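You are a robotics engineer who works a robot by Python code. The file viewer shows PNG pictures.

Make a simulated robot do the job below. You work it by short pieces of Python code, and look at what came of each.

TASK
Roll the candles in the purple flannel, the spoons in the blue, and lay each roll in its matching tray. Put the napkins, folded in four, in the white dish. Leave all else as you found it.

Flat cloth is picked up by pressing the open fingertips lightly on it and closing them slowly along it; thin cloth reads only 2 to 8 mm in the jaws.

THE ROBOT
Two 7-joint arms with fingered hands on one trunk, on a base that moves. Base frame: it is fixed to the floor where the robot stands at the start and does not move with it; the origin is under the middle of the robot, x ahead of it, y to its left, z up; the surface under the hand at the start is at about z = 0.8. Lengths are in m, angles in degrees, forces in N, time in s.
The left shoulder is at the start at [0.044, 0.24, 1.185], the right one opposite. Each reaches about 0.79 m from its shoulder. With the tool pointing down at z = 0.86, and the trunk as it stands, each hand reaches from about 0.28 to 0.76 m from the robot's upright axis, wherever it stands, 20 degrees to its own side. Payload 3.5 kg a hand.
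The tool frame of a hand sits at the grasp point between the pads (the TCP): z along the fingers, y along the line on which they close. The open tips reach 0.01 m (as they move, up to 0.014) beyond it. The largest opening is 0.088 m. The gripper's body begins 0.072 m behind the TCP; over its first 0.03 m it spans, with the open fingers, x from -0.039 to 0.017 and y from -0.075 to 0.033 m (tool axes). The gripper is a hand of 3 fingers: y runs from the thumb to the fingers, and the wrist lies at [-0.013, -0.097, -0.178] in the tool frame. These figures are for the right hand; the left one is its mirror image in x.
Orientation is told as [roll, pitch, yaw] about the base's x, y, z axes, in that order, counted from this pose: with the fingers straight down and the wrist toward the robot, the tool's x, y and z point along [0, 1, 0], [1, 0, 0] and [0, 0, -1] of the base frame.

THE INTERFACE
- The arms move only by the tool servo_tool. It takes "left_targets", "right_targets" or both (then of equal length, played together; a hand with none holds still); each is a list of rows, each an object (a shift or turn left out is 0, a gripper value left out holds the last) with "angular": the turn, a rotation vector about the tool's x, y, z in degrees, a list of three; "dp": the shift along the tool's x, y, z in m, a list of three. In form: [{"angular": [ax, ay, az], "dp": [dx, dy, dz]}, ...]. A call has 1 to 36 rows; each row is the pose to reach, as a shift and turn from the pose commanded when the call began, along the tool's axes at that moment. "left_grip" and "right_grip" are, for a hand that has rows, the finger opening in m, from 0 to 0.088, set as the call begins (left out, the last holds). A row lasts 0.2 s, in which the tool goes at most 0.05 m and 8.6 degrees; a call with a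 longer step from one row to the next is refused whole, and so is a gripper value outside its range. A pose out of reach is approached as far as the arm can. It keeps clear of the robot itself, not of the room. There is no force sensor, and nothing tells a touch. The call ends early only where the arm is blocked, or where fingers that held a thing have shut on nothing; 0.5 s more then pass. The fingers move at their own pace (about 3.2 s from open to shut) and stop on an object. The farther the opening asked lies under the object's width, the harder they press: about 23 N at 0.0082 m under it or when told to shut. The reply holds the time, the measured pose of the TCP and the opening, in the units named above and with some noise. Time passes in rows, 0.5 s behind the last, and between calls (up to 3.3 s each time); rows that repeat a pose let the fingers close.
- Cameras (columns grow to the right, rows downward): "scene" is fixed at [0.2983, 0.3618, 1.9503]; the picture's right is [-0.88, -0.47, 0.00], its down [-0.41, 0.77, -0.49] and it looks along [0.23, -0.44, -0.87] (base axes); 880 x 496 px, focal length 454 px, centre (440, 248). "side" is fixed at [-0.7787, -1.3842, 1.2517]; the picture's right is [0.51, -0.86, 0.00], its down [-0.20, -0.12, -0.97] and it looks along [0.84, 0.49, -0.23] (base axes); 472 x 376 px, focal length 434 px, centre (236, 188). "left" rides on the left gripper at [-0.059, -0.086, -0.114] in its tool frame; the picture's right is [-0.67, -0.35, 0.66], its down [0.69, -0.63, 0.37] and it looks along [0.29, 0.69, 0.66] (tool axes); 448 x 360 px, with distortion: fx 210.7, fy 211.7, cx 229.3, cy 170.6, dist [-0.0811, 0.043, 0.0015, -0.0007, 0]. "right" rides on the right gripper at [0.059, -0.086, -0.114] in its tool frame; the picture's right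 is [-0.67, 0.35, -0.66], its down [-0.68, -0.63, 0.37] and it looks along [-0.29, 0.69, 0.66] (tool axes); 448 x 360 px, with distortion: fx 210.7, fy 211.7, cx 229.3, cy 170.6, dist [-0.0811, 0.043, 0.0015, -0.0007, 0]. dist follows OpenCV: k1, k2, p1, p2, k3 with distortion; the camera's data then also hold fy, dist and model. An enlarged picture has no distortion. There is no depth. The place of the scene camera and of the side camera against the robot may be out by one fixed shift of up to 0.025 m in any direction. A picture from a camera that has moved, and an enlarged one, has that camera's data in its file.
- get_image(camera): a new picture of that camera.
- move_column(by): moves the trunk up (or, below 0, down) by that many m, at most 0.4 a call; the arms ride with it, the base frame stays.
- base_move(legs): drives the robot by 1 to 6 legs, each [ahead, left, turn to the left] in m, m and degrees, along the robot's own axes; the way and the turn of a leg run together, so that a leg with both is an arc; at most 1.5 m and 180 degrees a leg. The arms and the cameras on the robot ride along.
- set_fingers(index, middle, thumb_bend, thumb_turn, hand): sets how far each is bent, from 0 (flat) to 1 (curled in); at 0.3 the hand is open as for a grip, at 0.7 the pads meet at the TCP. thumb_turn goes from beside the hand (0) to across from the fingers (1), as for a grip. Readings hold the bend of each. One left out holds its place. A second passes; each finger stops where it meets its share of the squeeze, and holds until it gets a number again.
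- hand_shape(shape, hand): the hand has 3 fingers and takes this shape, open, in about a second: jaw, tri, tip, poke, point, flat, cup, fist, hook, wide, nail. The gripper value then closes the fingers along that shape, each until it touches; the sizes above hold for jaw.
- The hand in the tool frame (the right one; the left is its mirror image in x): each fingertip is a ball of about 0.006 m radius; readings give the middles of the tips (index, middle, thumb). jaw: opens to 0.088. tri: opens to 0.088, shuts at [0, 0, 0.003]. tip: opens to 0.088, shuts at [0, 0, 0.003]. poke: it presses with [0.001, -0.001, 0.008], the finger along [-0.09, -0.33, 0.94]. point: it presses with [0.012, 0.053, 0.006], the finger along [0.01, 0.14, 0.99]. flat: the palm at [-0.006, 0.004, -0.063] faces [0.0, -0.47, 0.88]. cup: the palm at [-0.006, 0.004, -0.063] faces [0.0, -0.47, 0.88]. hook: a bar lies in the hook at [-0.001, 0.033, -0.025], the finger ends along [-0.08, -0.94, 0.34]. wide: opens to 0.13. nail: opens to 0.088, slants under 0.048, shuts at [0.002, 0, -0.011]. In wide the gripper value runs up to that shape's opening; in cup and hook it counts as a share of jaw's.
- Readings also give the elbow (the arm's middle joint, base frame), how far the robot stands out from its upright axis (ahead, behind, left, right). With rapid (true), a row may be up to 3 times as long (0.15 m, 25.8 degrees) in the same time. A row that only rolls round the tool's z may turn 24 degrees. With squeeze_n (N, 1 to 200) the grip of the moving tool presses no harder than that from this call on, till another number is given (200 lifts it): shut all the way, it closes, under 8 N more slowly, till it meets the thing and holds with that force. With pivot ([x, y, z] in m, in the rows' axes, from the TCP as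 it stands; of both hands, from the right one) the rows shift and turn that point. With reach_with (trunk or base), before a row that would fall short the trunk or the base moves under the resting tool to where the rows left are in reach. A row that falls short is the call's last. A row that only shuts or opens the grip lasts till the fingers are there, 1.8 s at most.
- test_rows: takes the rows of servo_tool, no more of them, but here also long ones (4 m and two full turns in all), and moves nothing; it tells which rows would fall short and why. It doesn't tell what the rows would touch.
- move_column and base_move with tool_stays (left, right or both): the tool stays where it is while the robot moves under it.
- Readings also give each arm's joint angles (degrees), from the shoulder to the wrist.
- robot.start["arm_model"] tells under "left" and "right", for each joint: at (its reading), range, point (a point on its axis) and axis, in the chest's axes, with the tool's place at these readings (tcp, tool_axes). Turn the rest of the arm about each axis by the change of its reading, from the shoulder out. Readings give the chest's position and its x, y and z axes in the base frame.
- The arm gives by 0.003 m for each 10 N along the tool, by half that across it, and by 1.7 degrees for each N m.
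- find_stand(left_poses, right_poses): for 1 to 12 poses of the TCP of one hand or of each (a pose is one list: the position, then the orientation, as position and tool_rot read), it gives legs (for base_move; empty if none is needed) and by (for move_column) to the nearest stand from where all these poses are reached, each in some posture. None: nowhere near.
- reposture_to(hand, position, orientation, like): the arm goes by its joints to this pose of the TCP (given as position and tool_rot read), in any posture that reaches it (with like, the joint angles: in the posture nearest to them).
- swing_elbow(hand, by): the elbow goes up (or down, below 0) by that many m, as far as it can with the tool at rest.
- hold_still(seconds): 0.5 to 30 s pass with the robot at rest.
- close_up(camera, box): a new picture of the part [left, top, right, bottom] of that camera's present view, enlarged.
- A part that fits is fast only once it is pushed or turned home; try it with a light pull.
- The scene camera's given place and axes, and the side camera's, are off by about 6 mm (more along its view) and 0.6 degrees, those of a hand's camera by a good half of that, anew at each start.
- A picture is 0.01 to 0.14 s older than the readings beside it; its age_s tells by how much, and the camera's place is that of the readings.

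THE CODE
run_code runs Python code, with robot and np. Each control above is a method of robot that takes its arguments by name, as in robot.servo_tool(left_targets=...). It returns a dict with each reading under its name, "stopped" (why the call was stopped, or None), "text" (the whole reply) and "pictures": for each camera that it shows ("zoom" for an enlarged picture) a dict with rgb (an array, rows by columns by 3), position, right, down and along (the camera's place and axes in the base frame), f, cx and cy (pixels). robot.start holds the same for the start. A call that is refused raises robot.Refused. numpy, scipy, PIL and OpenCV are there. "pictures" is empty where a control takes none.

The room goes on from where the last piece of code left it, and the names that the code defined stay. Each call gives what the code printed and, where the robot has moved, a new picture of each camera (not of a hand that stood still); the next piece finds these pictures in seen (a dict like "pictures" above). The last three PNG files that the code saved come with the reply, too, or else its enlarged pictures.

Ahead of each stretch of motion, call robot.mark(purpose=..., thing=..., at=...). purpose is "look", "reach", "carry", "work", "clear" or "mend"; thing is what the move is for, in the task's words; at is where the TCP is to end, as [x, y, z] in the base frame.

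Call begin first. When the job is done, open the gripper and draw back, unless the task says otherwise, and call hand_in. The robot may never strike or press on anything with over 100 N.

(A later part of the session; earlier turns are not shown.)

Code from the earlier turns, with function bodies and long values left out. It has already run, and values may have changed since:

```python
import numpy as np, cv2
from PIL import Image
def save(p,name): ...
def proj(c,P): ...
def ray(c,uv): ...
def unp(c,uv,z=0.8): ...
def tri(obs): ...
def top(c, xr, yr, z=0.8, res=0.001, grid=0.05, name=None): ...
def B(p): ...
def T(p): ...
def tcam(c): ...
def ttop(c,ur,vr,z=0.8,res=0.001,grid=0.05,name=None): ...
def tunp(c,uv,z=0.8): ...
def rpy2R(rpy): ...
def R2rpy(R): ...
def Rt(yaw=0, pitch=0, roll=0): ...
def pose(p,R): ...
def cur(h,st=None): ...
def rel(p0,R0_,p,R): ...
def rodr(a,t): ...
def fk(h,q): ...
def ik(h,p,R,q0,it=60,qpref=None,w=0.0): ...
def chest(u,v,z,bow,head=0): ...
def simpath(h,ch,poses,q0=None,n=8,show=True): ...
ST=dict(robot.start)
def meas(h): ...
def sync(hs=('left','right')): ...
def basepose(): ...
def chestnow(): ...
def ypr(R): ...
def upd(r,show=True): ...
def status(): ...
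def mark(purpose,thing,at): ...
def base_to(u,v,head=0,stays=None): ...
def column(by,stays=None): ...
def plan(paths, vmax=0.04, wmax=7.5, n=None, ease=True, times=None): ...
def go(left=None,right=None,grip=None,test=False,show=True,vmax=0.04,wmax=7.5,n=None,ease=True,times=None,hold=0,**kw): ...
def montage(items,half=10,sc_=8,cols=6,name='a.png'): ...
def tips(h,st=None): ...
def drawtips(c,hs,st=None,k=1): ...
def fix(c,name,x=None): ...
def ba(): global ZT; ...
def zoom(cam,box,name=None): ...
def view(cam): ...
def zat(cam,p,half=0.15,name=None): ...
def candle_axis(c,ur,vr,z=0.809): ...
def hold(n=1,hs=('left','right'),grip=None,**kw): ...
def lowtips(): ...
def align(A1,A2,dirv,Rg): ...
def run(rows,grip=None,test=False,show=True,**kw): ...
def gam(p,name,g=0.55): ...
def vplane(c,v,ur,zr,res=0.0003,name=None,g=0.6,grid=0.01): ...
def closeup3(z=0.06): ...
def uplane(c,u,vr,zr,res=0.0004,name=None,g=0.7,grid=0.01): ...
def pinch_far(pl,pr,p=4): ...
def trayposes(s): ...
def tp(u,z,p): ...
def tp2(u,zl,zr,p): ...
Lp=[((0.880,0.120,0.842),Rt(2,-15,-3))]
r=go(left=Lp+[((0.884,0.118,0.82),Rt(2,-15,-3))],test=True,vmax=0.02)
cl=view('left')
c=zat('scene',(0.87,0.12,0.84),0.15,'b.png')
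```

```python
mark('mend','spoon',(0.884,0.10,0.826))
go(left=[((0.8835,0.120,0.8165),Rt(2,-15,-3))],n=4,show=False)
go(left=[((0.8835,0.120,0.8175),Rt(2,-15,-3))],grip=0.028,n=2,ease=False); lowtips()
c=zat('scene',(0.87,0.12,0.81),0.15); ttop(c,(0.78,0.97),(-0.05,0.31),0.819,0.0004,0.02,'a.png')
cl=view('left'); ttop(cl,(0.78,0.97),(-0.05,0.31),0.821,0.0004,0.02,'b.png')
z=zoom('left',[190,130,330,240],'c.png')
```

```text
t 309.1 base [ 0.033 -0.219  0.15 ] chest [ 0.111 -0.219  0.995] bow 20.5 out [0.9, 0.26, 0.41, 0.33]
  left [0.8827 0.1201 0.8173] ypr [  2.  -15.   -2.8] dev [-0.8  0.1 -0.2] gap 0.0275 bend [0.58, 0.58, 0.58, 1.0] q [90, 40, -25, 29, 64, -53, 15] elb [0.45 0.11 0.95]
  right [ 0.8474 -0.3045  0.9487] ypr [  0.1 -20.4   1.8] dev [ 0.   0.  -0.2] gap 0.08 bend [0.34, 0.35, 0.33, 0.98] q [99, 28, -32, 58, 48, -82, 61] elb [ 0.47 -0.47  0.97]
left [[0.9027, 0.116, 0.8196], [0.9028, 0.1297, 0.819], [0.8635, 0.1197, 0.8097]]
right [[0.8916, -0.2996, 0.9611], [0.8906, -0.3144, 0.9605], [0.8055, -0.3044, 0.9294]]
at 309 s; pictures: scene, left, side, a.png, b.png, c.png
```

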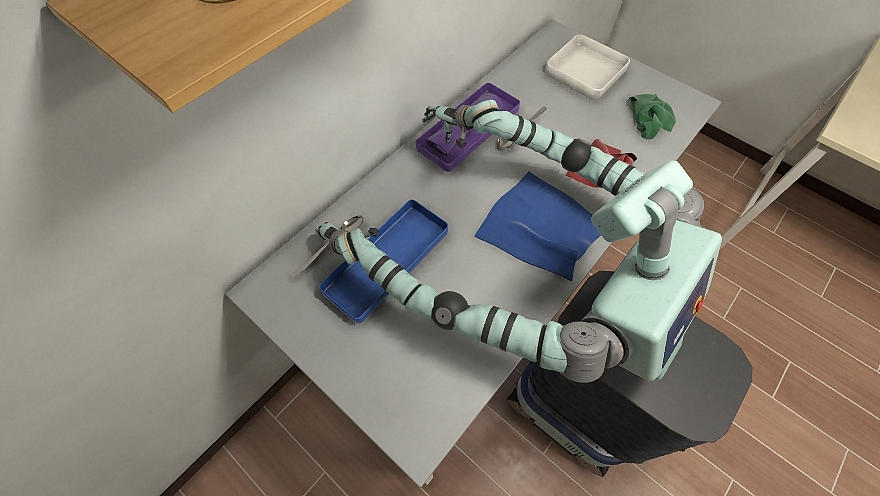

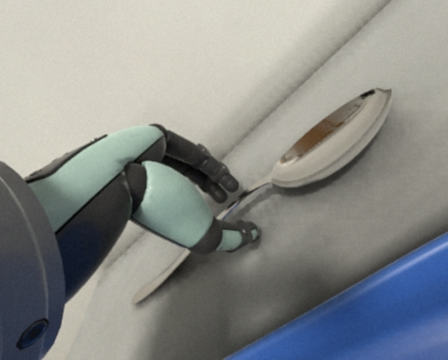

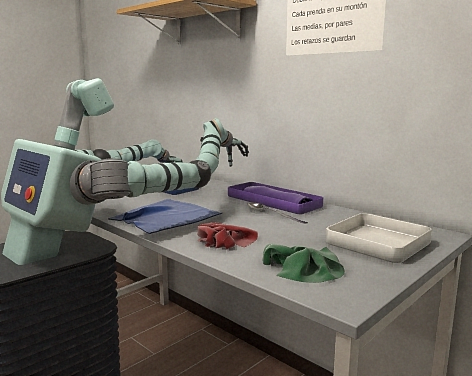

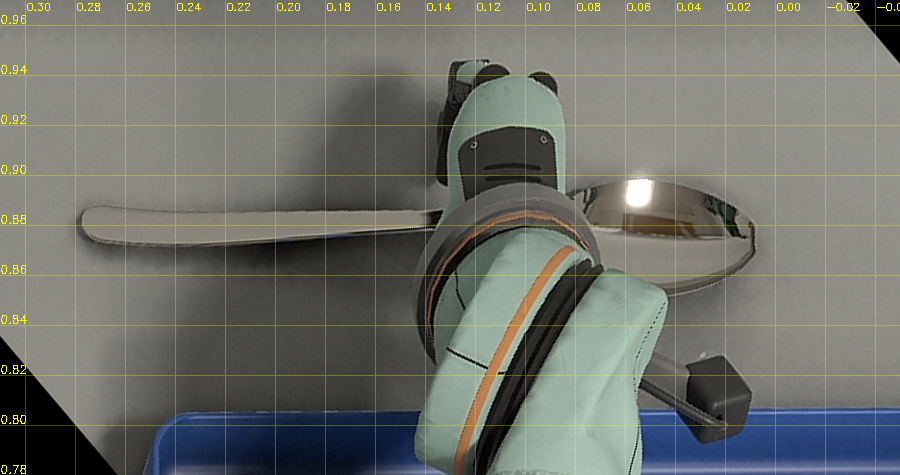

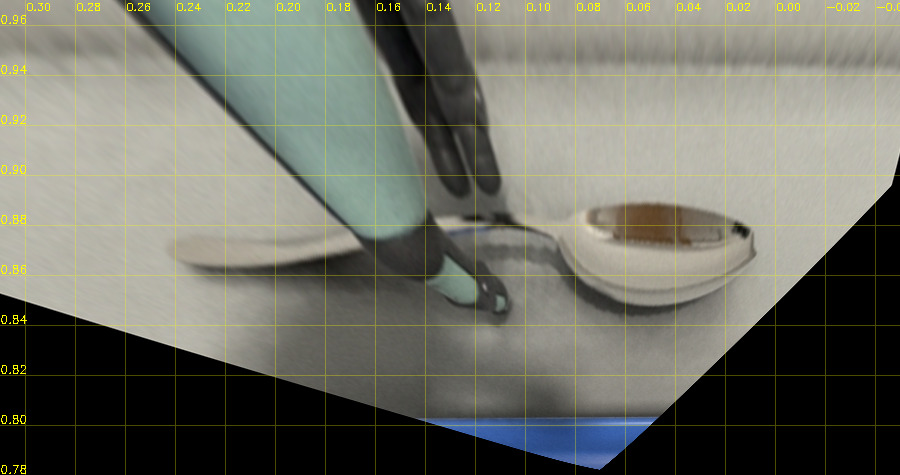

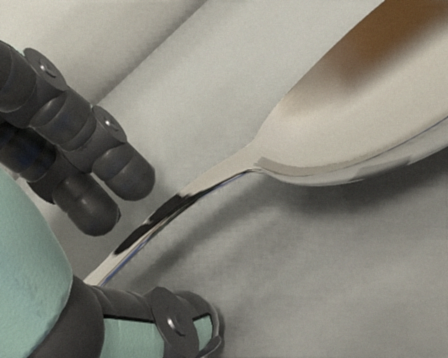

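```python
c=zat('scene',(0.87,0.12,0.81),0.15); ttop(c,(0.78,0.97),(-0.05,0.31),0.819,0.0004,0.02,'a.png')
z=zoom('left',[190,130,330,240],'c.png'); ttop(z,(0.85,0.91),(0.05,0.15),0.8215,0.00012,0.01,'b.png')
```

```text
at 309 s; pictures: a.png, c.png, b.png
```

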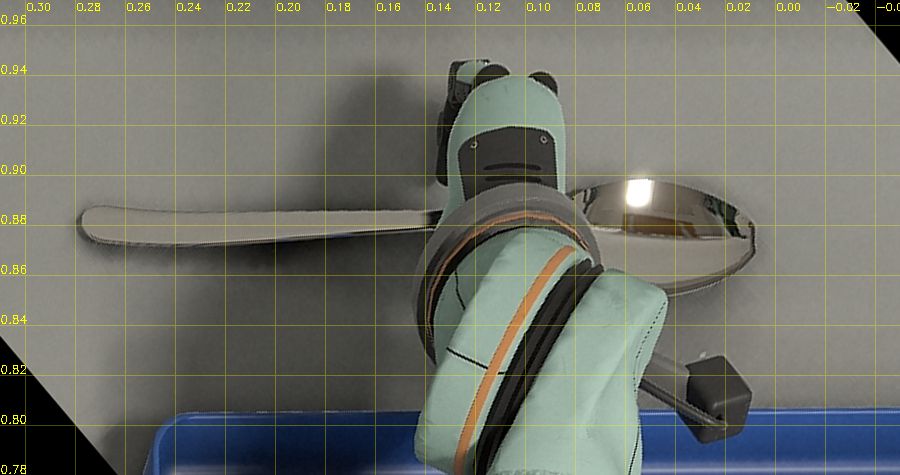

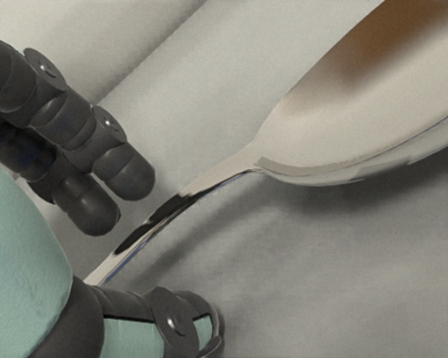

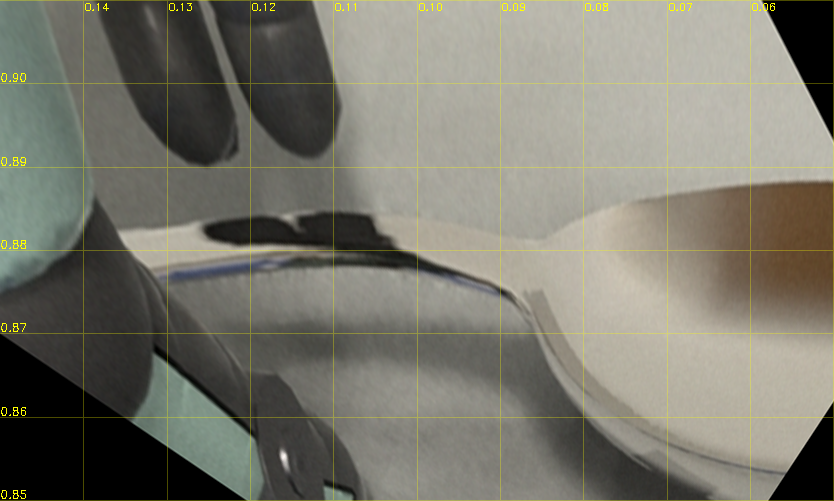

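```python
P=[((0.8820,0.104,0.8245),Rt(0,-11.5,-3))]
r=go(left=P,test=True)
go(left=P,n=3,show=False); lowtips()
hold(1,('left',),grip=0.0,squeeze_n=9); lowtips()
cl=view('left'); gam(cl,'a.png',0.8); z=zoom('left',[190,130,330,240],'b.png')
```

```text
TEST 2 rows: ['every row is in reach']
left [[0.9032, 0.099, 0.8257], [0.9037, 0.1127, 0.8251], [0.8636, 0.1041, 0.8183]]
right [[0.8918, -0.2996, 0.9608], [0.8909, -0.3144, 0.9602], [0.8057, -0.3043, 0.9293]]
t 312.2 base [ 0.033 -0.219  0.15 ] chest [ 0.111 -0.219  0.995] bow 20.4 out [0.89, 0.26, 0.39, 0.33]
  left [0.8827 0.1038 0.8263] ypr [  0.2 -11.4  -3. ] dev [ 0.7 -0.2  1.8] gap 0.0027 bend [0.7, 0.67, 0.71, 1.0] q [99, 36, -24, 12, 66, -53, 4] elb [0.46 0.07 0.99]
  right [ 0.8472 -0.3048  0.9487] ypr [  0.  -20.4   1.9] dev [-0.2 -0.4 -0.2] gap 0.08 bend [0.34, 0.35, 0.33, 0.98] q [99, 28, -32, 57, 48, -82, 61] elb [ 0.47 -0.47  0.97]
left [[0.889, 0.0983, 0.8258], [0.8925, 0.1124, 0.8248], [0.8796, 0.1038, 0.8231]]
right [[0.8913, -0.3, 0.9611], [0.8904, -0.3147, 0.9605], [0.8053, -0.3047, 0.9294]]
at 312 s; pictures: scene, left, side, a.png, b.png
```

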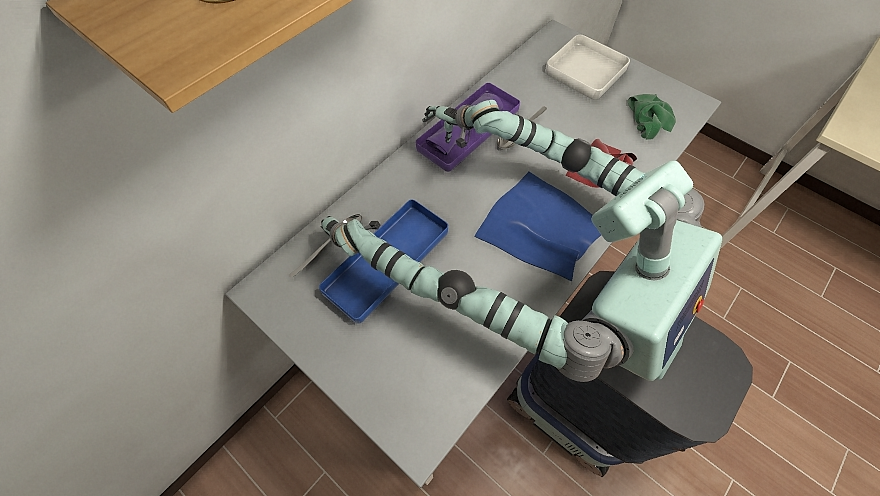

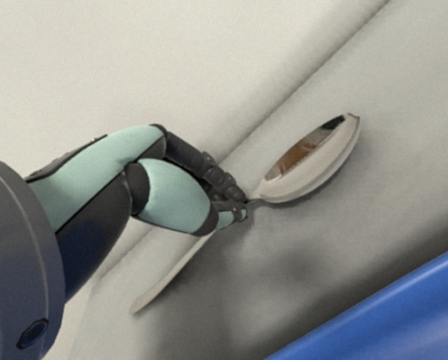

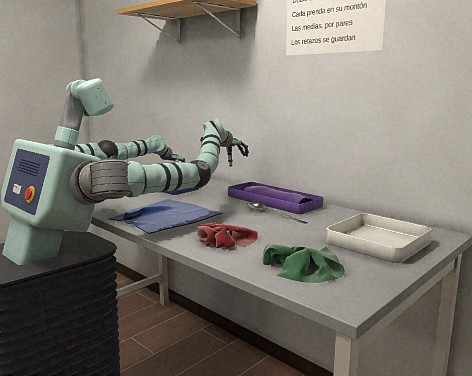

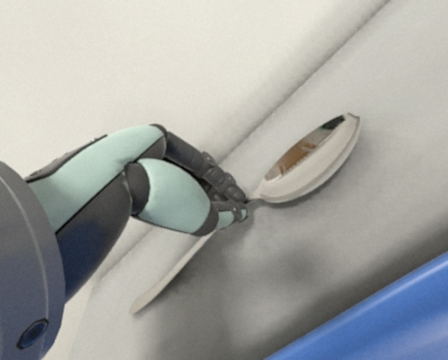

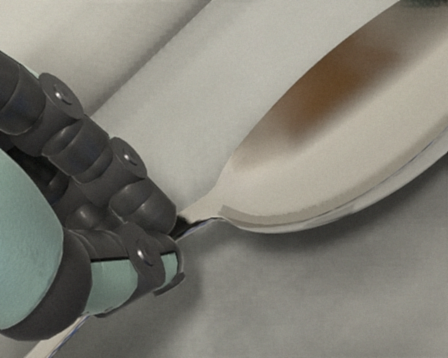

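```python
go(left=[((0.8825,0.104,0.8245),Rt(0,-13,-3)),((0.8825,0.1035,0.820),Rt(0,-14,-3))],grip=0.02,n=3,ease=False,show=False); lowtips()
hold(1,('left',),grip=0.0,squeeze_n=12); lowtips()
cl=view('left'); gam(cl,'a.png',0.8); z=zoom('left',[190,130,330,240],'b.png')
```

```text
left [[0.8994, 0.0971, 0.8205], [0.9014, 0.1119, 0.8194], [0.8691, 0.1028, 0.8134]]
right [[0.8919, -0.2997, 0.9603], [0.891, -0.3145, 0.9597], [0.8058, -0.3045, 0.9288]]
t 315.1 base [ 0.033 -0.219  0.15 ] chest [ 0.112 -0.219  0.994] bow 20.6 out [0.88, 0.26, 0.4, 0.33]
  left [0.8819 0.1036 0.8198] ypr [  0.2 -13.9  -3.1] dev [-0.6  0.1 -0.2] gap 0.0 bend [0.7, 0.71, 0.72, 1.0] q [91, 39, -24, 30, 64, -56, 15] elb [0.45 0.1  0.95]
  right [ 0.8475 -0.3044  0.9488] ypr [  0.1 -20.4   1.8] dev [ 0.1  0.  -0.1] gap 0.08 bend [0.34, 0.35, 0.33, 0.98] q [99, 28, -32, 58, 48, -82, 61] elb [ 0.47 -0.47  0.97]
left [[0.888, 0.0989, 0.8182], [0.8864, 0.1116, 0.8181], [0.8816, 0.1049, 0.8192]]
right [[0.8917, -0.2996, 0.9612], [0.8907, -0.3144, 0.9606], [0.8056, -0.3044, 0.9295]]
at 315 s; pictures: scene, left, side, a.png, b.png
```

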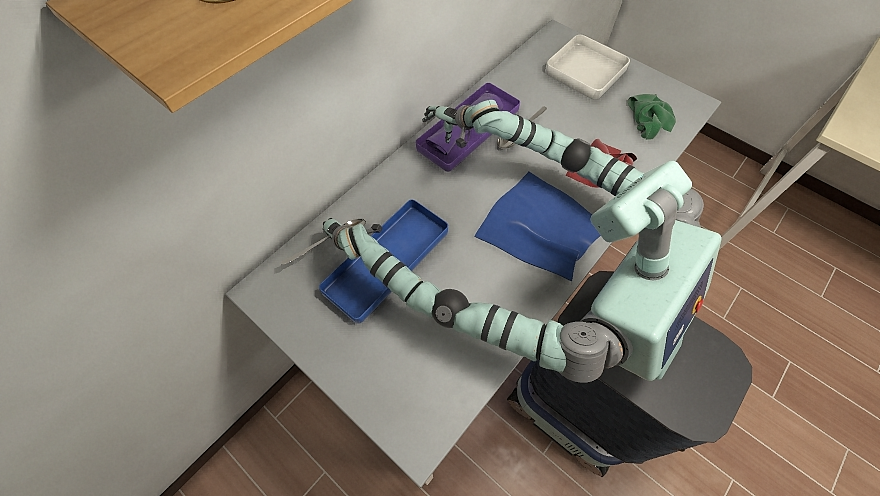

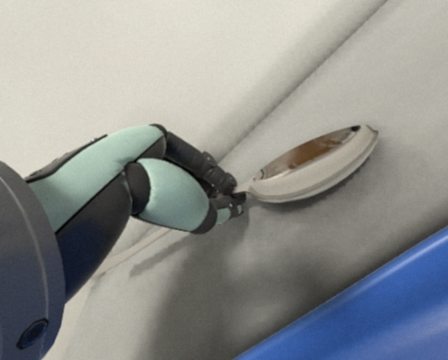

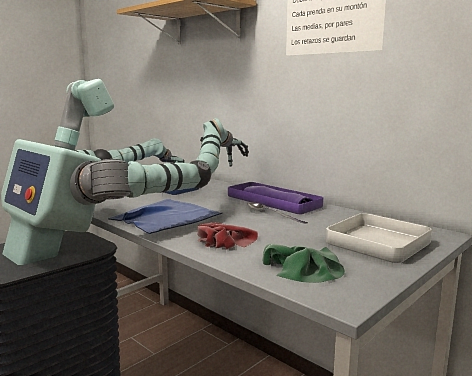

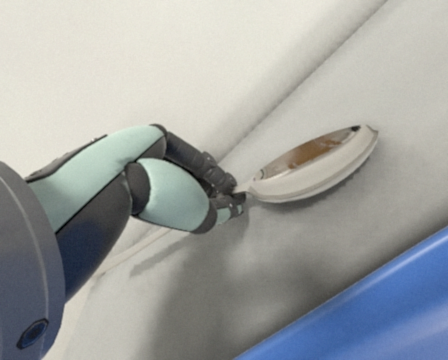

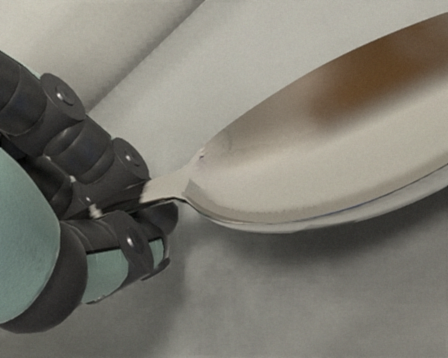

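```python
go(left=[((0.8815,0.1035,0.842),Rt(0,-14,-3))],n=4); lowtips()
cl=view('left'); gam(cl,'a.png',0.8); z=zoom('left',[190,130,330,240],'b.png')
c=zat('scene',(0.87,0.12,0.84),0.15,'c.png')
```

```text
t 316.4 base [ 0.033 -0.219  0.15 ] chest [ 0.112 -0.219  0.994] bow 20.6 out [0.88, 0.26, 0.41, 0.33]
  left [0.8813 0.1038 0.8422] ypr [  0.2 -13.9  -3.1] dev [-0.2  0.3  0.2] gap 0.0 bend [0.7, 0.71, 0.72, 1.0] q [92, 40, -23, 31, 64, -59, 16] elb [0.45 0.11 0.96]
  right [ 0.8476 -0.3044  0.9487] ypr [  0.1 -20.4   1.8] dev [ 0.2  0.  -0.2] gap 0.08 bend [0.34, 0.35, 0.33, 0.98] q [99, 28, -32, 58, 48, -82, 61] elb [ 0.47 -0.47  0.97]
left [[0.8871, 0.0986, 0.8418], [0.8855, 0.1138, 0.8405], [0.882, 0.1042, 0.8425]]
right [[0.8918, -0.2996, 0.9611], [0.8908, -0.3144, 0.9605], [0.8057, -0.3043, 0.9294]]
at 316 s; pictures: scene, left, side, a.png, b.png, c.png
```

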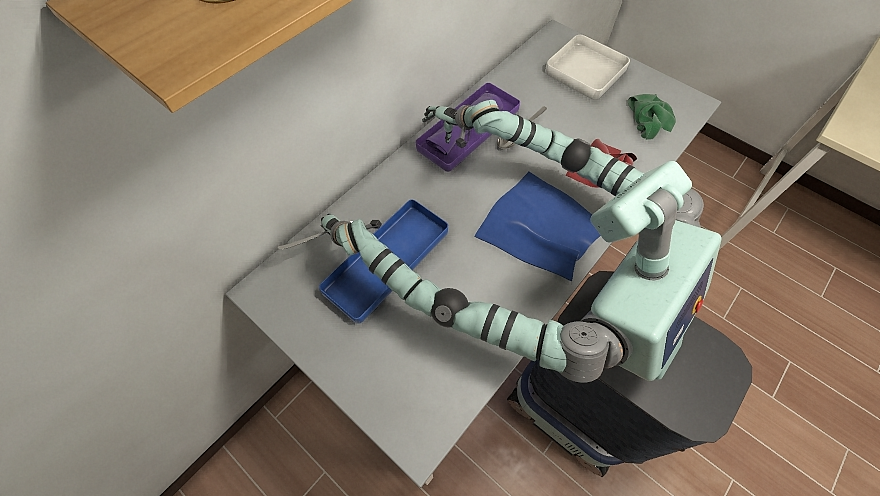

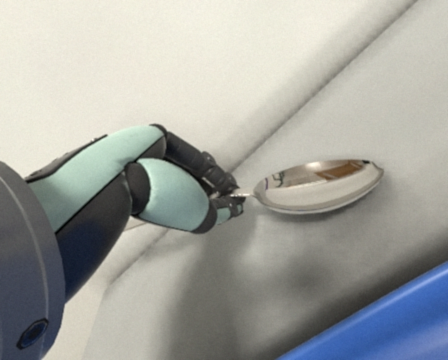

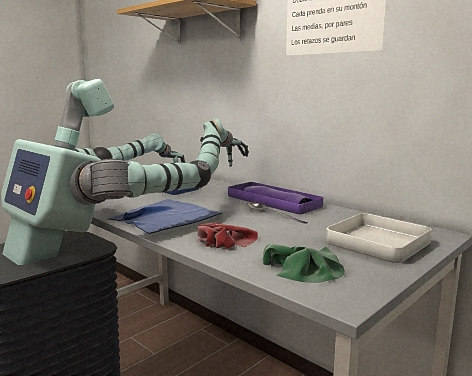

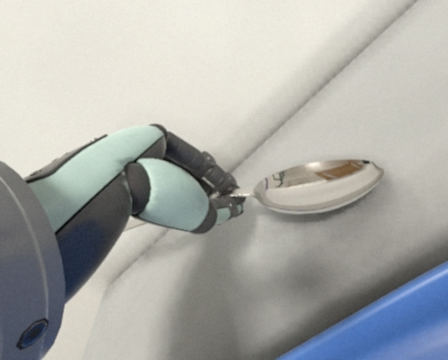

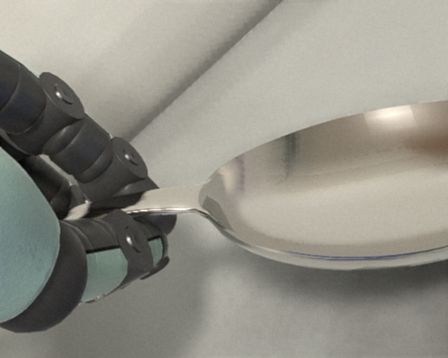

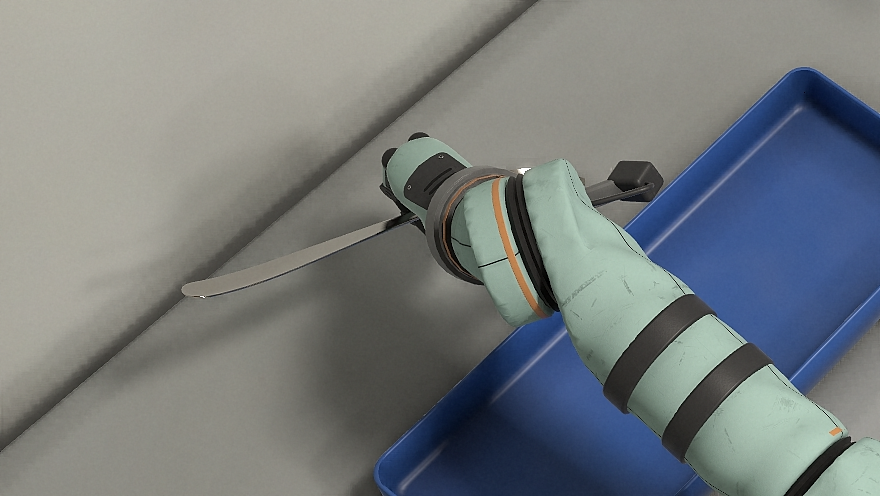

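```python
go(left=[((0.871,0.104,0.828),Rt(0,-12,-3)),((0.867,0.104,0.8145),Rt(0,-10,-3))],n=5,show=False)
go(left=[((0.867,0.104,0.8155),Rt(0,-10,-3))],grip=0.028,n=2,ease=False,show=False)
mark('reach','spoon',(0.86,0.055,0.815))
go(left=[((0.864,0.103,0.845),Rt(0,-9,-3)),((0.858,0.07,0.856),Rt(0,-8,-2))],vmax=0.02); lowtips()
c=zat('scene',(0.87,0.12,0.81),0.15); ttop(c,(0.78,0.97),(-0.05,0.31),0.819,0.0004,0.02,'a.png')
cl=view('left'); gam(cl,'c.png',0.9); ttop(cl,(0.78,0.97),(-0.05,0.31),0.819,0.0004,0.02,'b.png')
```

```text
t 321.5 base [ 0.033 -0.219  0.15 ] chest [ 0.111 -0.219  0.995] bow 20.5 out [0.88, 0.26, 0.4, 0.33]
  left [0.8574 0.0702 0.8561] ypr [ 0.  -8.2 -2. ] dev [-0.6  0.2  0.1] gap 0.026 bend [0.57, 0.57, 0.58, 1.0] q [91, 41, -27, 42, 66, -73, 31] elb [0.45 0.11 0.96]
  right [ 0.8477 -0.3045  0.9483] ypr [  0.  -20.3   1.8] dev [ 0.3 -0.  -0.6] gap 0.08 bend [0.34, 0.35, 0.33, 0.98] q [99, 28, -32, 57, 48, -82, 61] elb [ 0.47 -0.47  0.97]
left [[0.878, 0.0645, 0.8548], [0.8769, 0.0794, 0.8556], [0.8366, 0.0694, 0.8505]]
right [[0.8919, -0.2996, 0.9606], [0.891, -0.3144, 0.96], [0.8058, -0.3044, 0.9291]]
at 321 s; pictures: scene, left, side, a.png, c.png, b.png
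```

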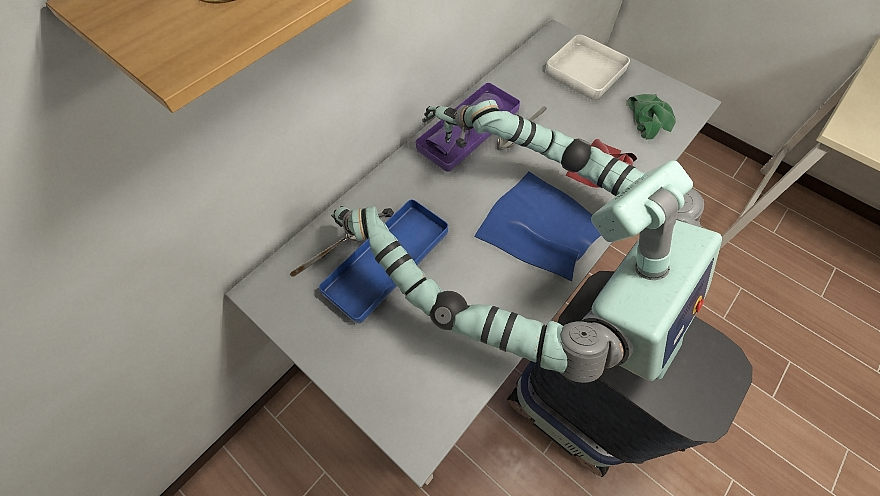

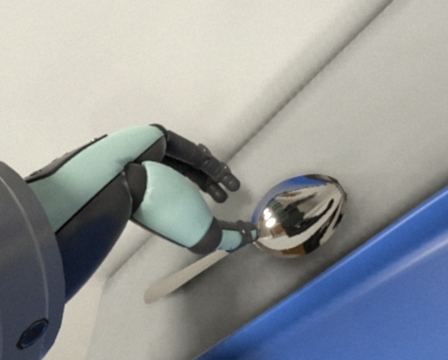

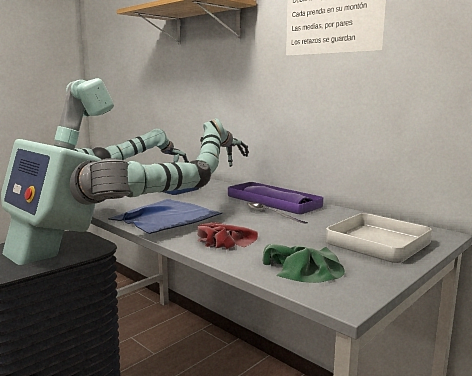

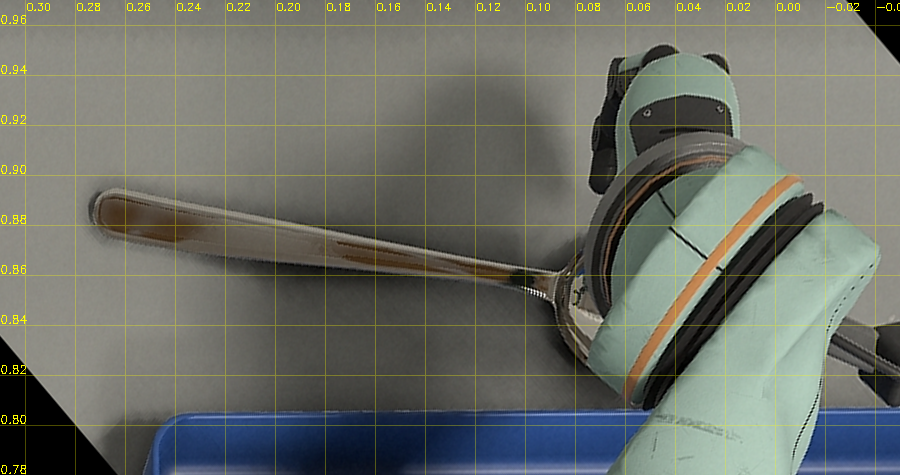

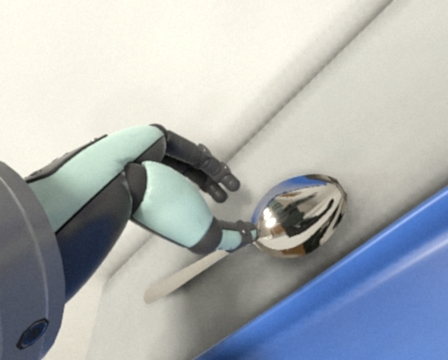

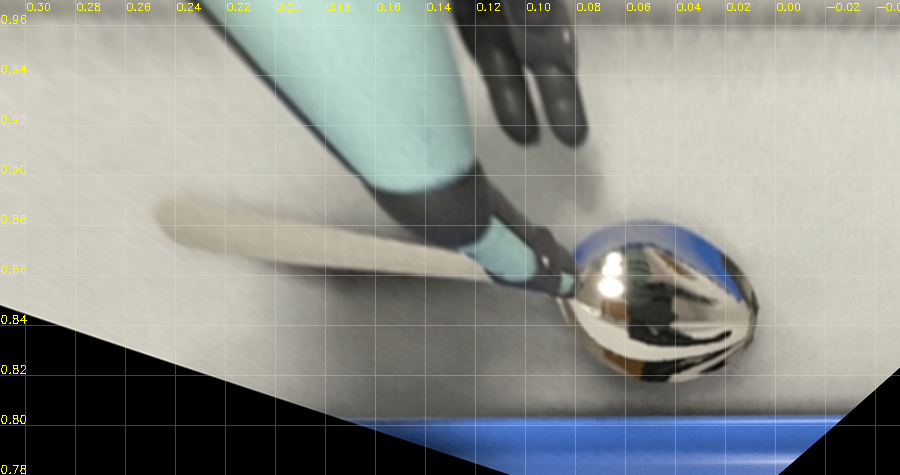

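```python
z=zoom('left',[230,150,370,280],'a.png'); ttop(z,(0.80,0.90),(-0.01,0.11),0.818,0.00015,0.01,'b.png')
for p in (0,-3,-6):
    simpath('left',chestnow(),[((0.853,0.052,0.812),Rt(-9,p,0))],ST['left_joint angles'])
c=zat('side',(0.85,0.05,0.83),0.08); gam(c,'c.png',0.7)
```

```text
left [0.853 0.052 0.812] q [102.  32. -27.  12.  71. -67.   5.] err 0.000 0.0 worst 0.000 elbow [0.47 0.05 0.99] wrist [0.76 0.08 0.99]
left [0.853 0.052 0.812] q [ 93.  36. -27.  30.  70. -70.  15.] err 0.000 0.0 worst 0.000 elbow [0.46 0.08 0.96] wrist [0.75 0.08 0.98]
left [0.853 0.052 0.812] q [ 89.  38. -27.  38.  69. -69.  18.] err 0.000 0.0 worst 0.000 elbow [0.46 0.1  0.94] wrist [0.74 0.08 0.98]
at 321 s; pictures: a.png, b.png, c.png
```

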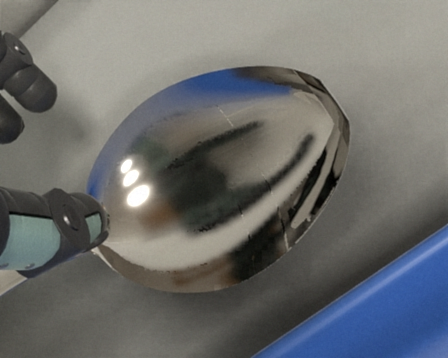

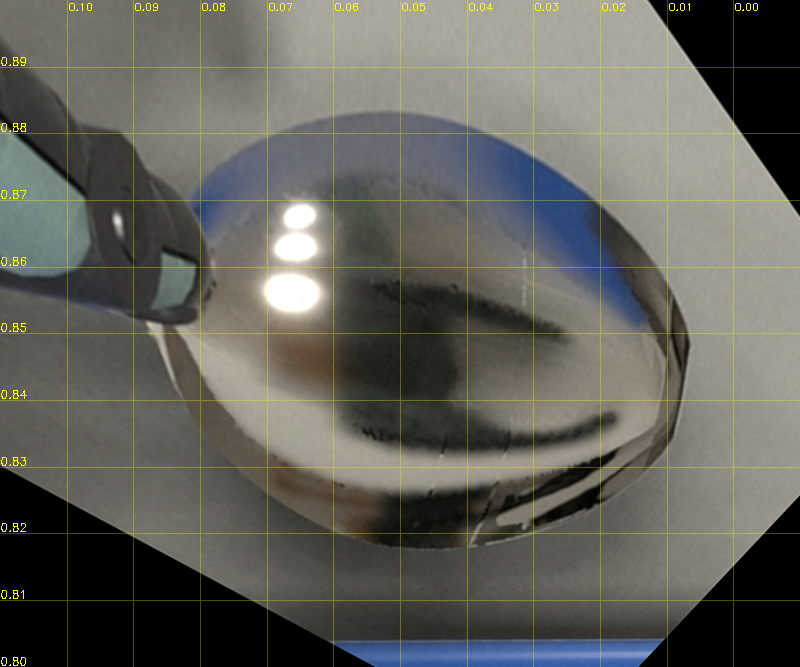

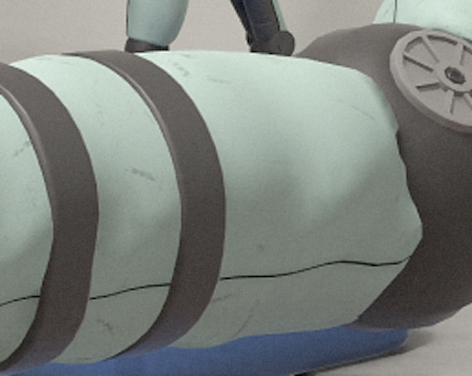

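```python
Rg=Rt(-11,-8,0)
go(left=[((0.851,0.051,0.842),Rg),((0.851,0.050,0.8165),Rg)],grip=0.066,vmax=0.012); lowtips()
cl=view('left'); gam(cl,'a.png',0.9)
hold(1,('left',),grip=0.0,squeeze_n=14); lowtips()
cl=view('left'); gam(cl,'b.png',0.9)
```

```text
t 322.9 base [ 0.033 -0.219  0.15 ] chest [ 0.111 -0.219  0.995] bow 20.5 out [0.88, 0.26, 0.4, 0.33]
  left [0.8503 0.0506 0.8166] ypr [-10.8  -8.   -0.1] dev [-0.7  0.6  0.1] gap 0.0668 bend [0.4, 0.4, 0.39, 0.99] q [87, 40, -26, 44, 70, -69, 18] elb [0.45 0.11 0.93]
  right [ 0.8475 -0.3044  0.9487] ypr [  0.1 -20.4   1.8] dev [ 0.1  0.  -0.2] gap 0.08 bend [0.34, 0.35, 0.33, 0.98] q [99, 28, -32, 58, 48, -82, 61] elb [ 0.47 -0.47  0.97]
left [[0.8875, 0.0386, 0.8192], [0.8908, 0.0513, 0.8189], [0.8115, 0.0579, 0.808]]
right [[0.8917, -0.2996, 0.9611], [0.8907, -0.3144, 0.9605], [0.8056, -0.3044, 0.9294]]
STOPPED: stopped in row 1 (left hand): the held thing left the tool; the commanded pose is now the measured one
t 324.8 base [ 0.033 -0.219  0.15 ] chest [ 0.11  -0.219  0.995] bow 20.4 out [0.87, 0.26, 0.4, 0.33]
  left [0.8495 0.0499 0.8182] ypr [-10.8  -8.   -0.1] dev [0. 0. 0.] gap 0.0218 bend [0.68, 0.66, 0.61, 1.0] q [87, 40, -26, 44, 70, -69, 18] elb [0.45 0.11 0.93]
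  right [ 0.847  -0.3048  0.9492] ypr [  0.  -20.4   1.9] dev [-0.4 -0.3  0.3] gap 0.08 bend [0.34, 0.35, 0.33, 0.98] q [99, 28, -32, 57, 48, -82, 61] elb [ 0.47 -0.47  0.97]
left [[0.8595, 0.0441, 0.8171], [0.8619, 0.0563, 0.8182], [0.839, 0.0505, 0.8167]]
right [[0.8911, -0.2999, 0.9616], [0.8902, -0.3147, 0.961], [0.8051, -0.3047, 0.9299]]
at 325 s; pictures: scene, left, side, a.png, b.png
```

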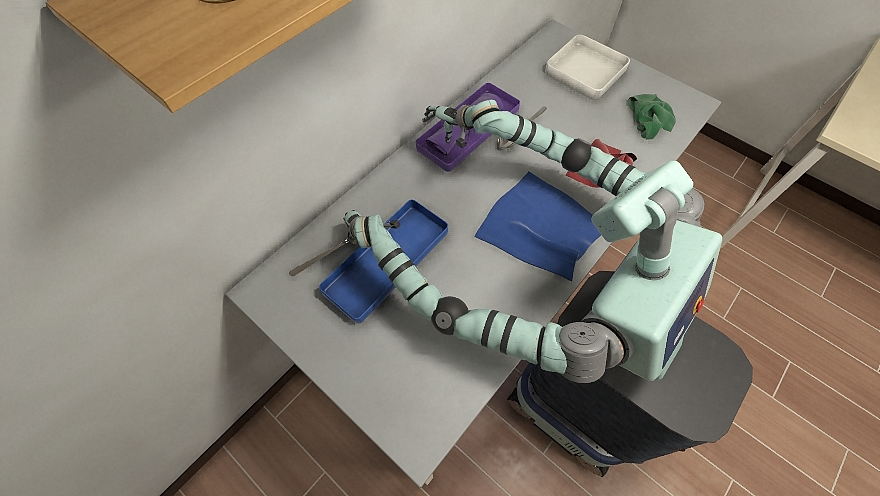

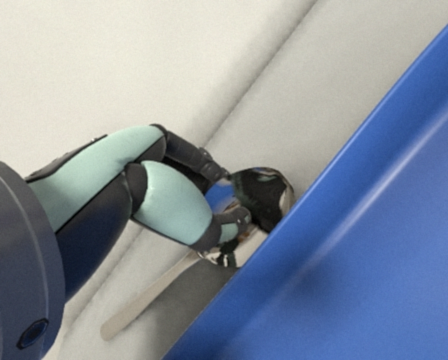

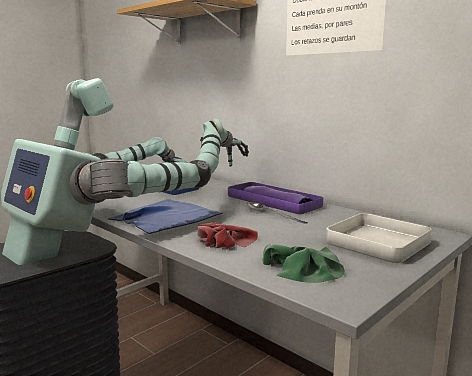

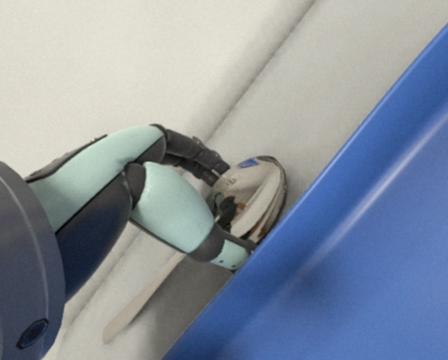

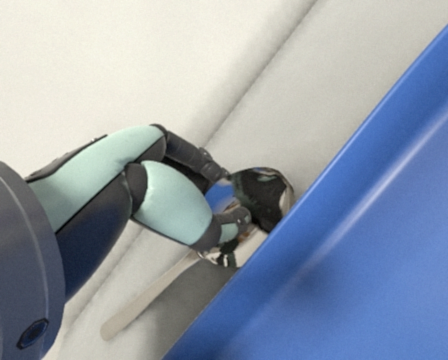

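```python
z=zoom('left',[170,140,330,290]); gam(z,'a.png',0.7)
c=zat('scene',(0.85,0.06,0.83),0.08); gam(c,'b.png',0.7)
```

```text
at 325 s; pictures: a.png, b.png
```

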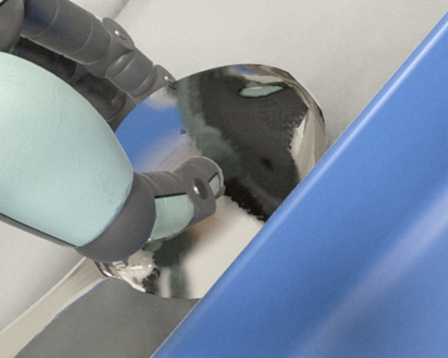

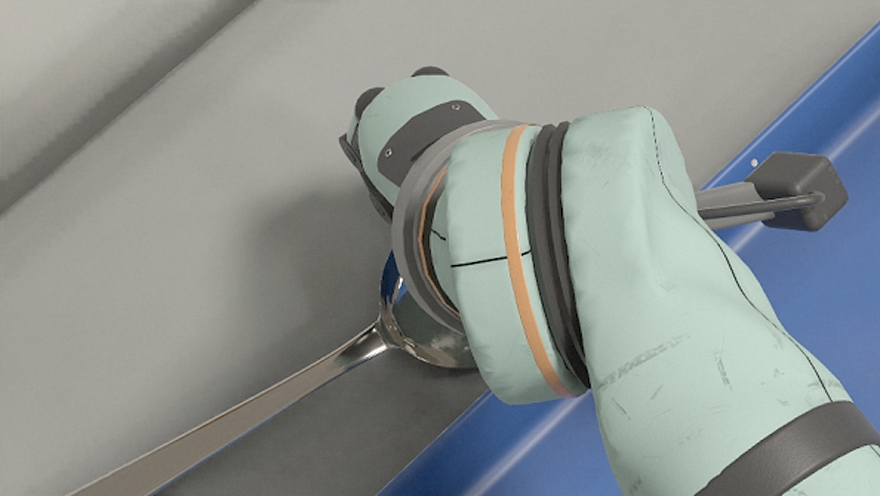

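```python
go(left=[((0.8505,0.050,0.8215),Rt(-11,-6,0))],grip=0.0,squeeze_n=20,n=6,ease=False); lowtips()
z=zoom('left',[170,140,330,290]); gam(z,'a.png',0.7)
mark('carry','spoon',(0.42,-0.3,0.83))
go(left=[((0.852,0.050,0.846),Rt(-11,-6,0))],n=4); lowtips()
gam(view('left'),'b.png',0.9)
c=zat('scene',(0.87,0.12,0.84),0.15,'c.png')
```

```text
t 326.6 base [ 0.033 -0.219  0.15 ] chest [ 0.11  -0.219  0.995] bow 20.4 out [0.87, 0.26, 0.39, 0.33]
  left [0.8508 0.0497 0.8226] ypr [-11.   -5.9  -0.1] dev [ 0.3 -0.3  1.1] gap 0.0097 bend [0.7, 0.69, 0.65, 1.0] q [90, 39, -26, 39, 71, -71, 16] elb [0.45 0.1  0.95]
  right [ 0.8472 -0.3045  0.9489] ypr [  0.  -20.4   1.9] dev [-0.2 -0.   0. ] gap 0.08 bend [0.34, 0.35, 0.33, 0.98] q [99, 28, -32, 57, 48, -82, 61] elb [ 0.47 -0.47  0.97]
left [[0.8584, 0.0446, 0.8207], [0.8606, 0.0573, 0.8205], [0.8494, 0.0501, 0.8251]]
right [[0.8914, -0.2996, 0.9613], [0.8905, -0.3144, 0.9607], [0.8053, -0.3044, 0.9296]]
t 327.8 base [ 0.033 -0.219  0.15 ] chest [ 0.111 -0.219  0.995] bow 20.5 out [0.87, 0.26, 0.39, 0.33]
  left [0.8528 0.0499 0.8451] ypr [-11.1  -6.   -0.1] dev [ 0.8 -0.1 -0.9] gap 0.0027 bend [0.71, 0.7, 0.67, 1.0] q [92, 39, -25, 38, 72, -74, 17] elb [0.45 0.1  0.96]
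  right [ 0.8477 -0.3045  0.9487] ypr [  0.1 -20.4   1.8] dev [ 0.2 -0.1 -0.2] gap 0.08 bend [0.34, 0.35, 0.33, 0.98] q [99, 28, -32, 58, 48, -82, 61] elb [ 0.47 -0.47  0.97]
left [[0.8543, 0.0388, 0.8423], [0.8609, 0.058, 0.8415], [0.8485, 0.0496, 0.8446]]
right [[0.8918, -0.2997, 0.9611], [0.8909, -0.3145, 0.9605], [0.8058, -0.3044, 0.9294]]
at 328 s; pictures: scene, left, side, a.png, b.png, c.png
```

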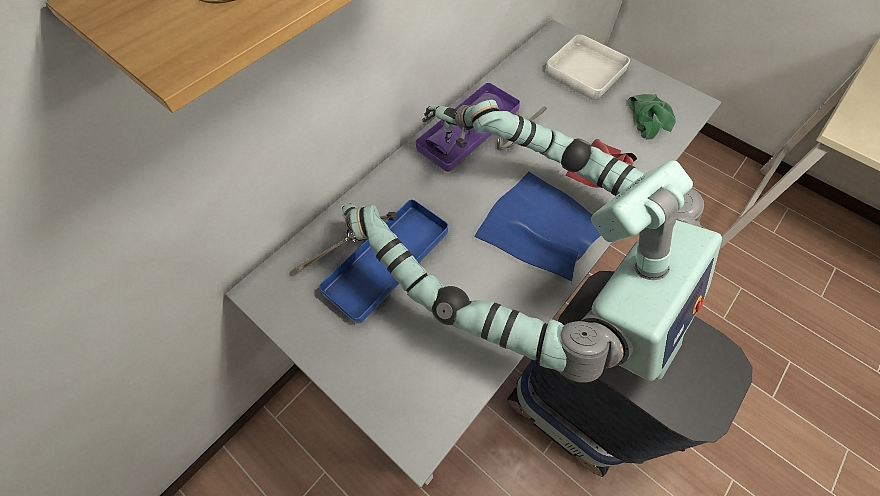

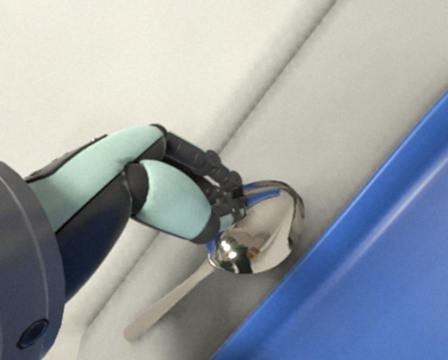

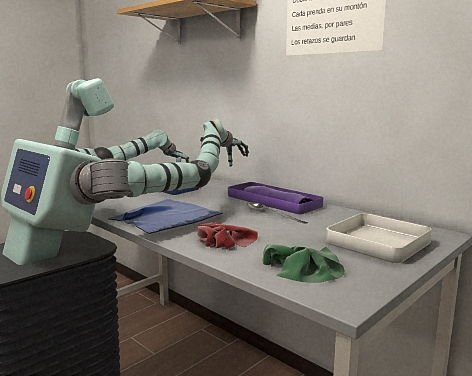

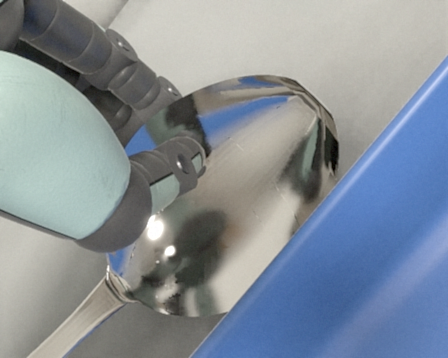

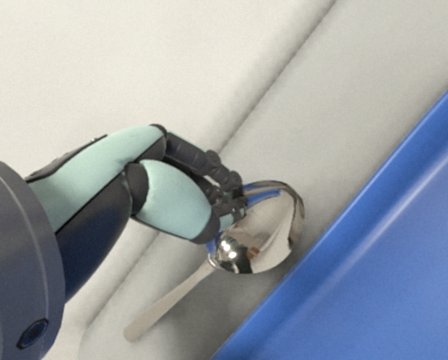

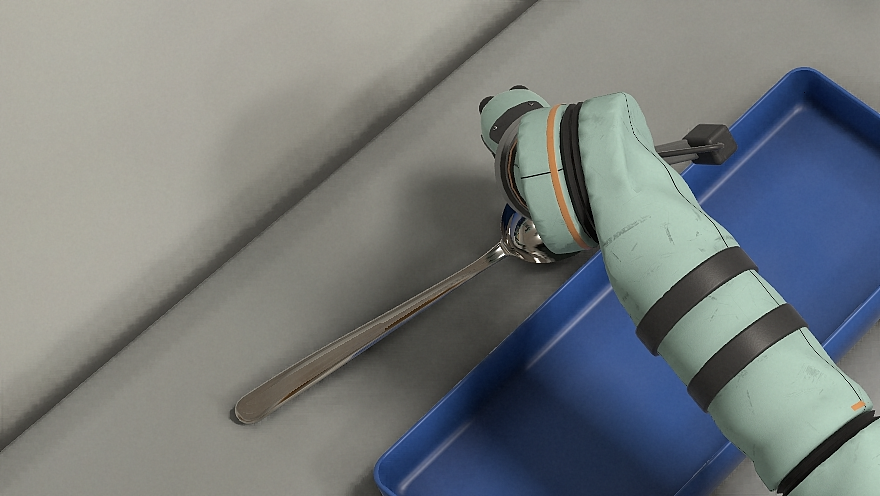

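```python
ims=[]
for k in range(6):
    z=zoom('left',[180,150,330,290]); ims.append(cv2.resize(z['rgb'],(298,240)))
    if k<5: r=robot.hold_still(seconds=[0.5,0.7,2,3,3][k]); upd(r,False); print(ST['t'])
Image.fromarray(np.vstack([np.hstack(ims[:3]),np.hstack(ims[3:])])).save('a.png')
ttop(z,(0.79,0.90),(-0.01,0.12),0.818,0.00016,0.01,'b.png')
```

```text
328.3
329.0
331.0
334.0
337.0
at 337 s; pictures: scene, side, a.png, b.png
```

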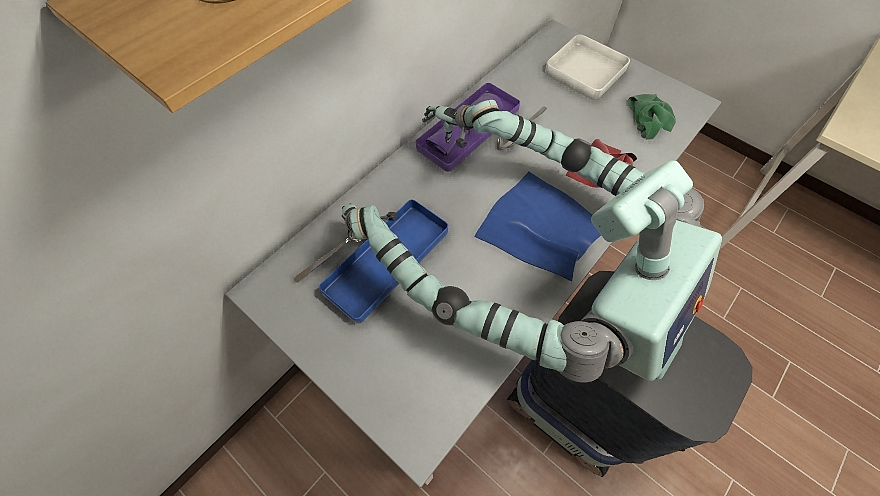

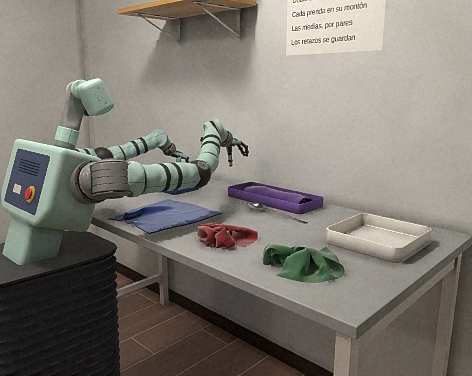

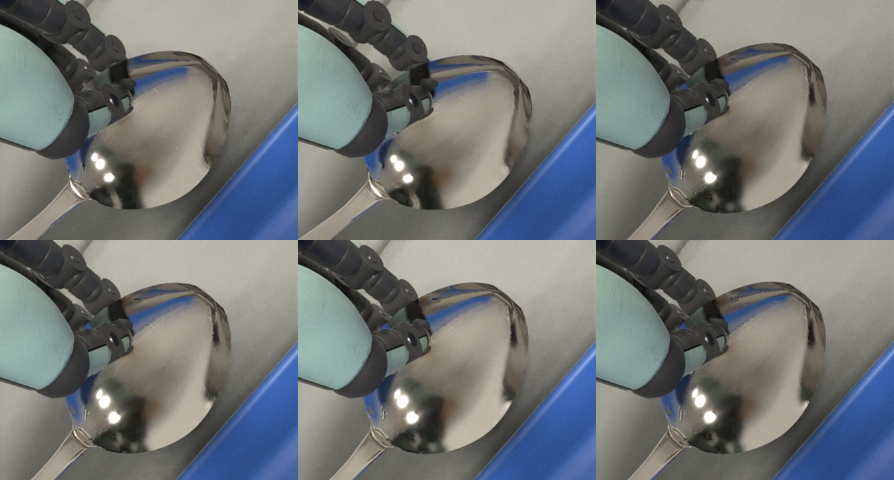

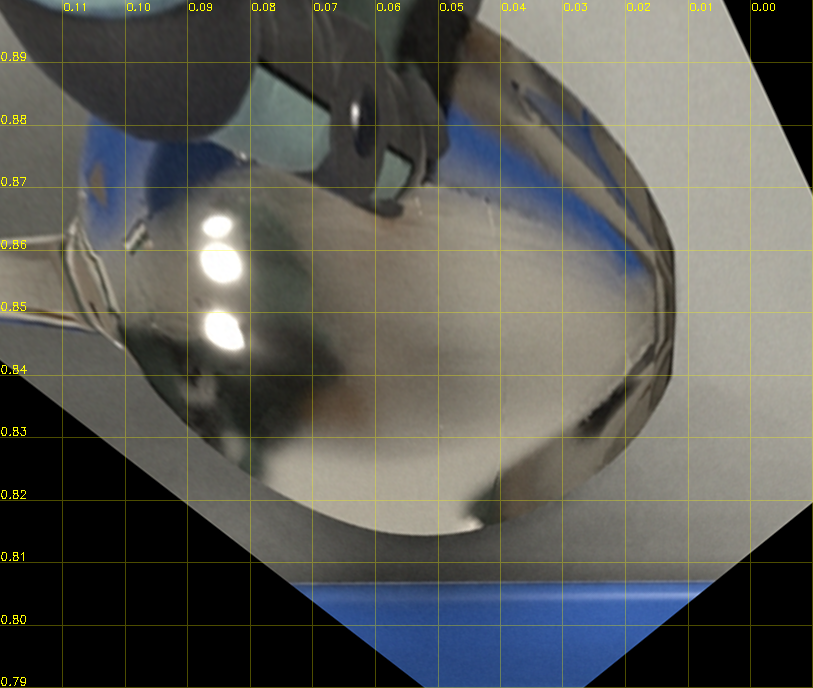

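```python
go(left=[((0.852,0.050,0.880),Rt(-11,-6,0))],n=6); lowtips()
gam(view('left'),'b.png',0.9)
c=zat('scene',(0.87,0.14,0.85),0.15,'c.png')
cs=zat('side',(0.87,0.14,0.86),0.12,'a.png')
```

```text
t 338.5 base [ 0.033 -0.219  0.15 ] chest [ 0.111 -0.219  0.995] bow 20.5 out [0.87, 0.26, 0.38, 0.33]
  left [0.8533 0.0501 0.8793] ypr [-11.   -6.   -0.1] dev [ 1.3  0.1 -0.7] gap 0.0017 bend [0.7, 0.7, 0.68, 1.0] q [96, 39, -24, 36, 73, -77, 17] elb [0.46 0.1  0.98]
  right [ 0.8476 -0.3046  0.9486] ypr [  0.  -20.4   1.9] dev [ 0.1 -0.2 -0.3] gap 0.08 bend [0.34, 0.35, 0.33, 0.98] q [99, 28, -32, 58, 48, -82, 61] elb [ 0.47 -0.47  0.97]
left [[0.8575, 0.0435, 0.8766], [0.8605, 0.0596, 0.8773], [0.8498, 0.0504, 0.8803]]
right [[0.8917, -0.2998, 0.961], [0.8908, -0.3146, 0.9604], [0.8057, -0.3045, 0.9293]]
at 338 s; pictures: scene, left, side, b.png, c.png, a.png
```

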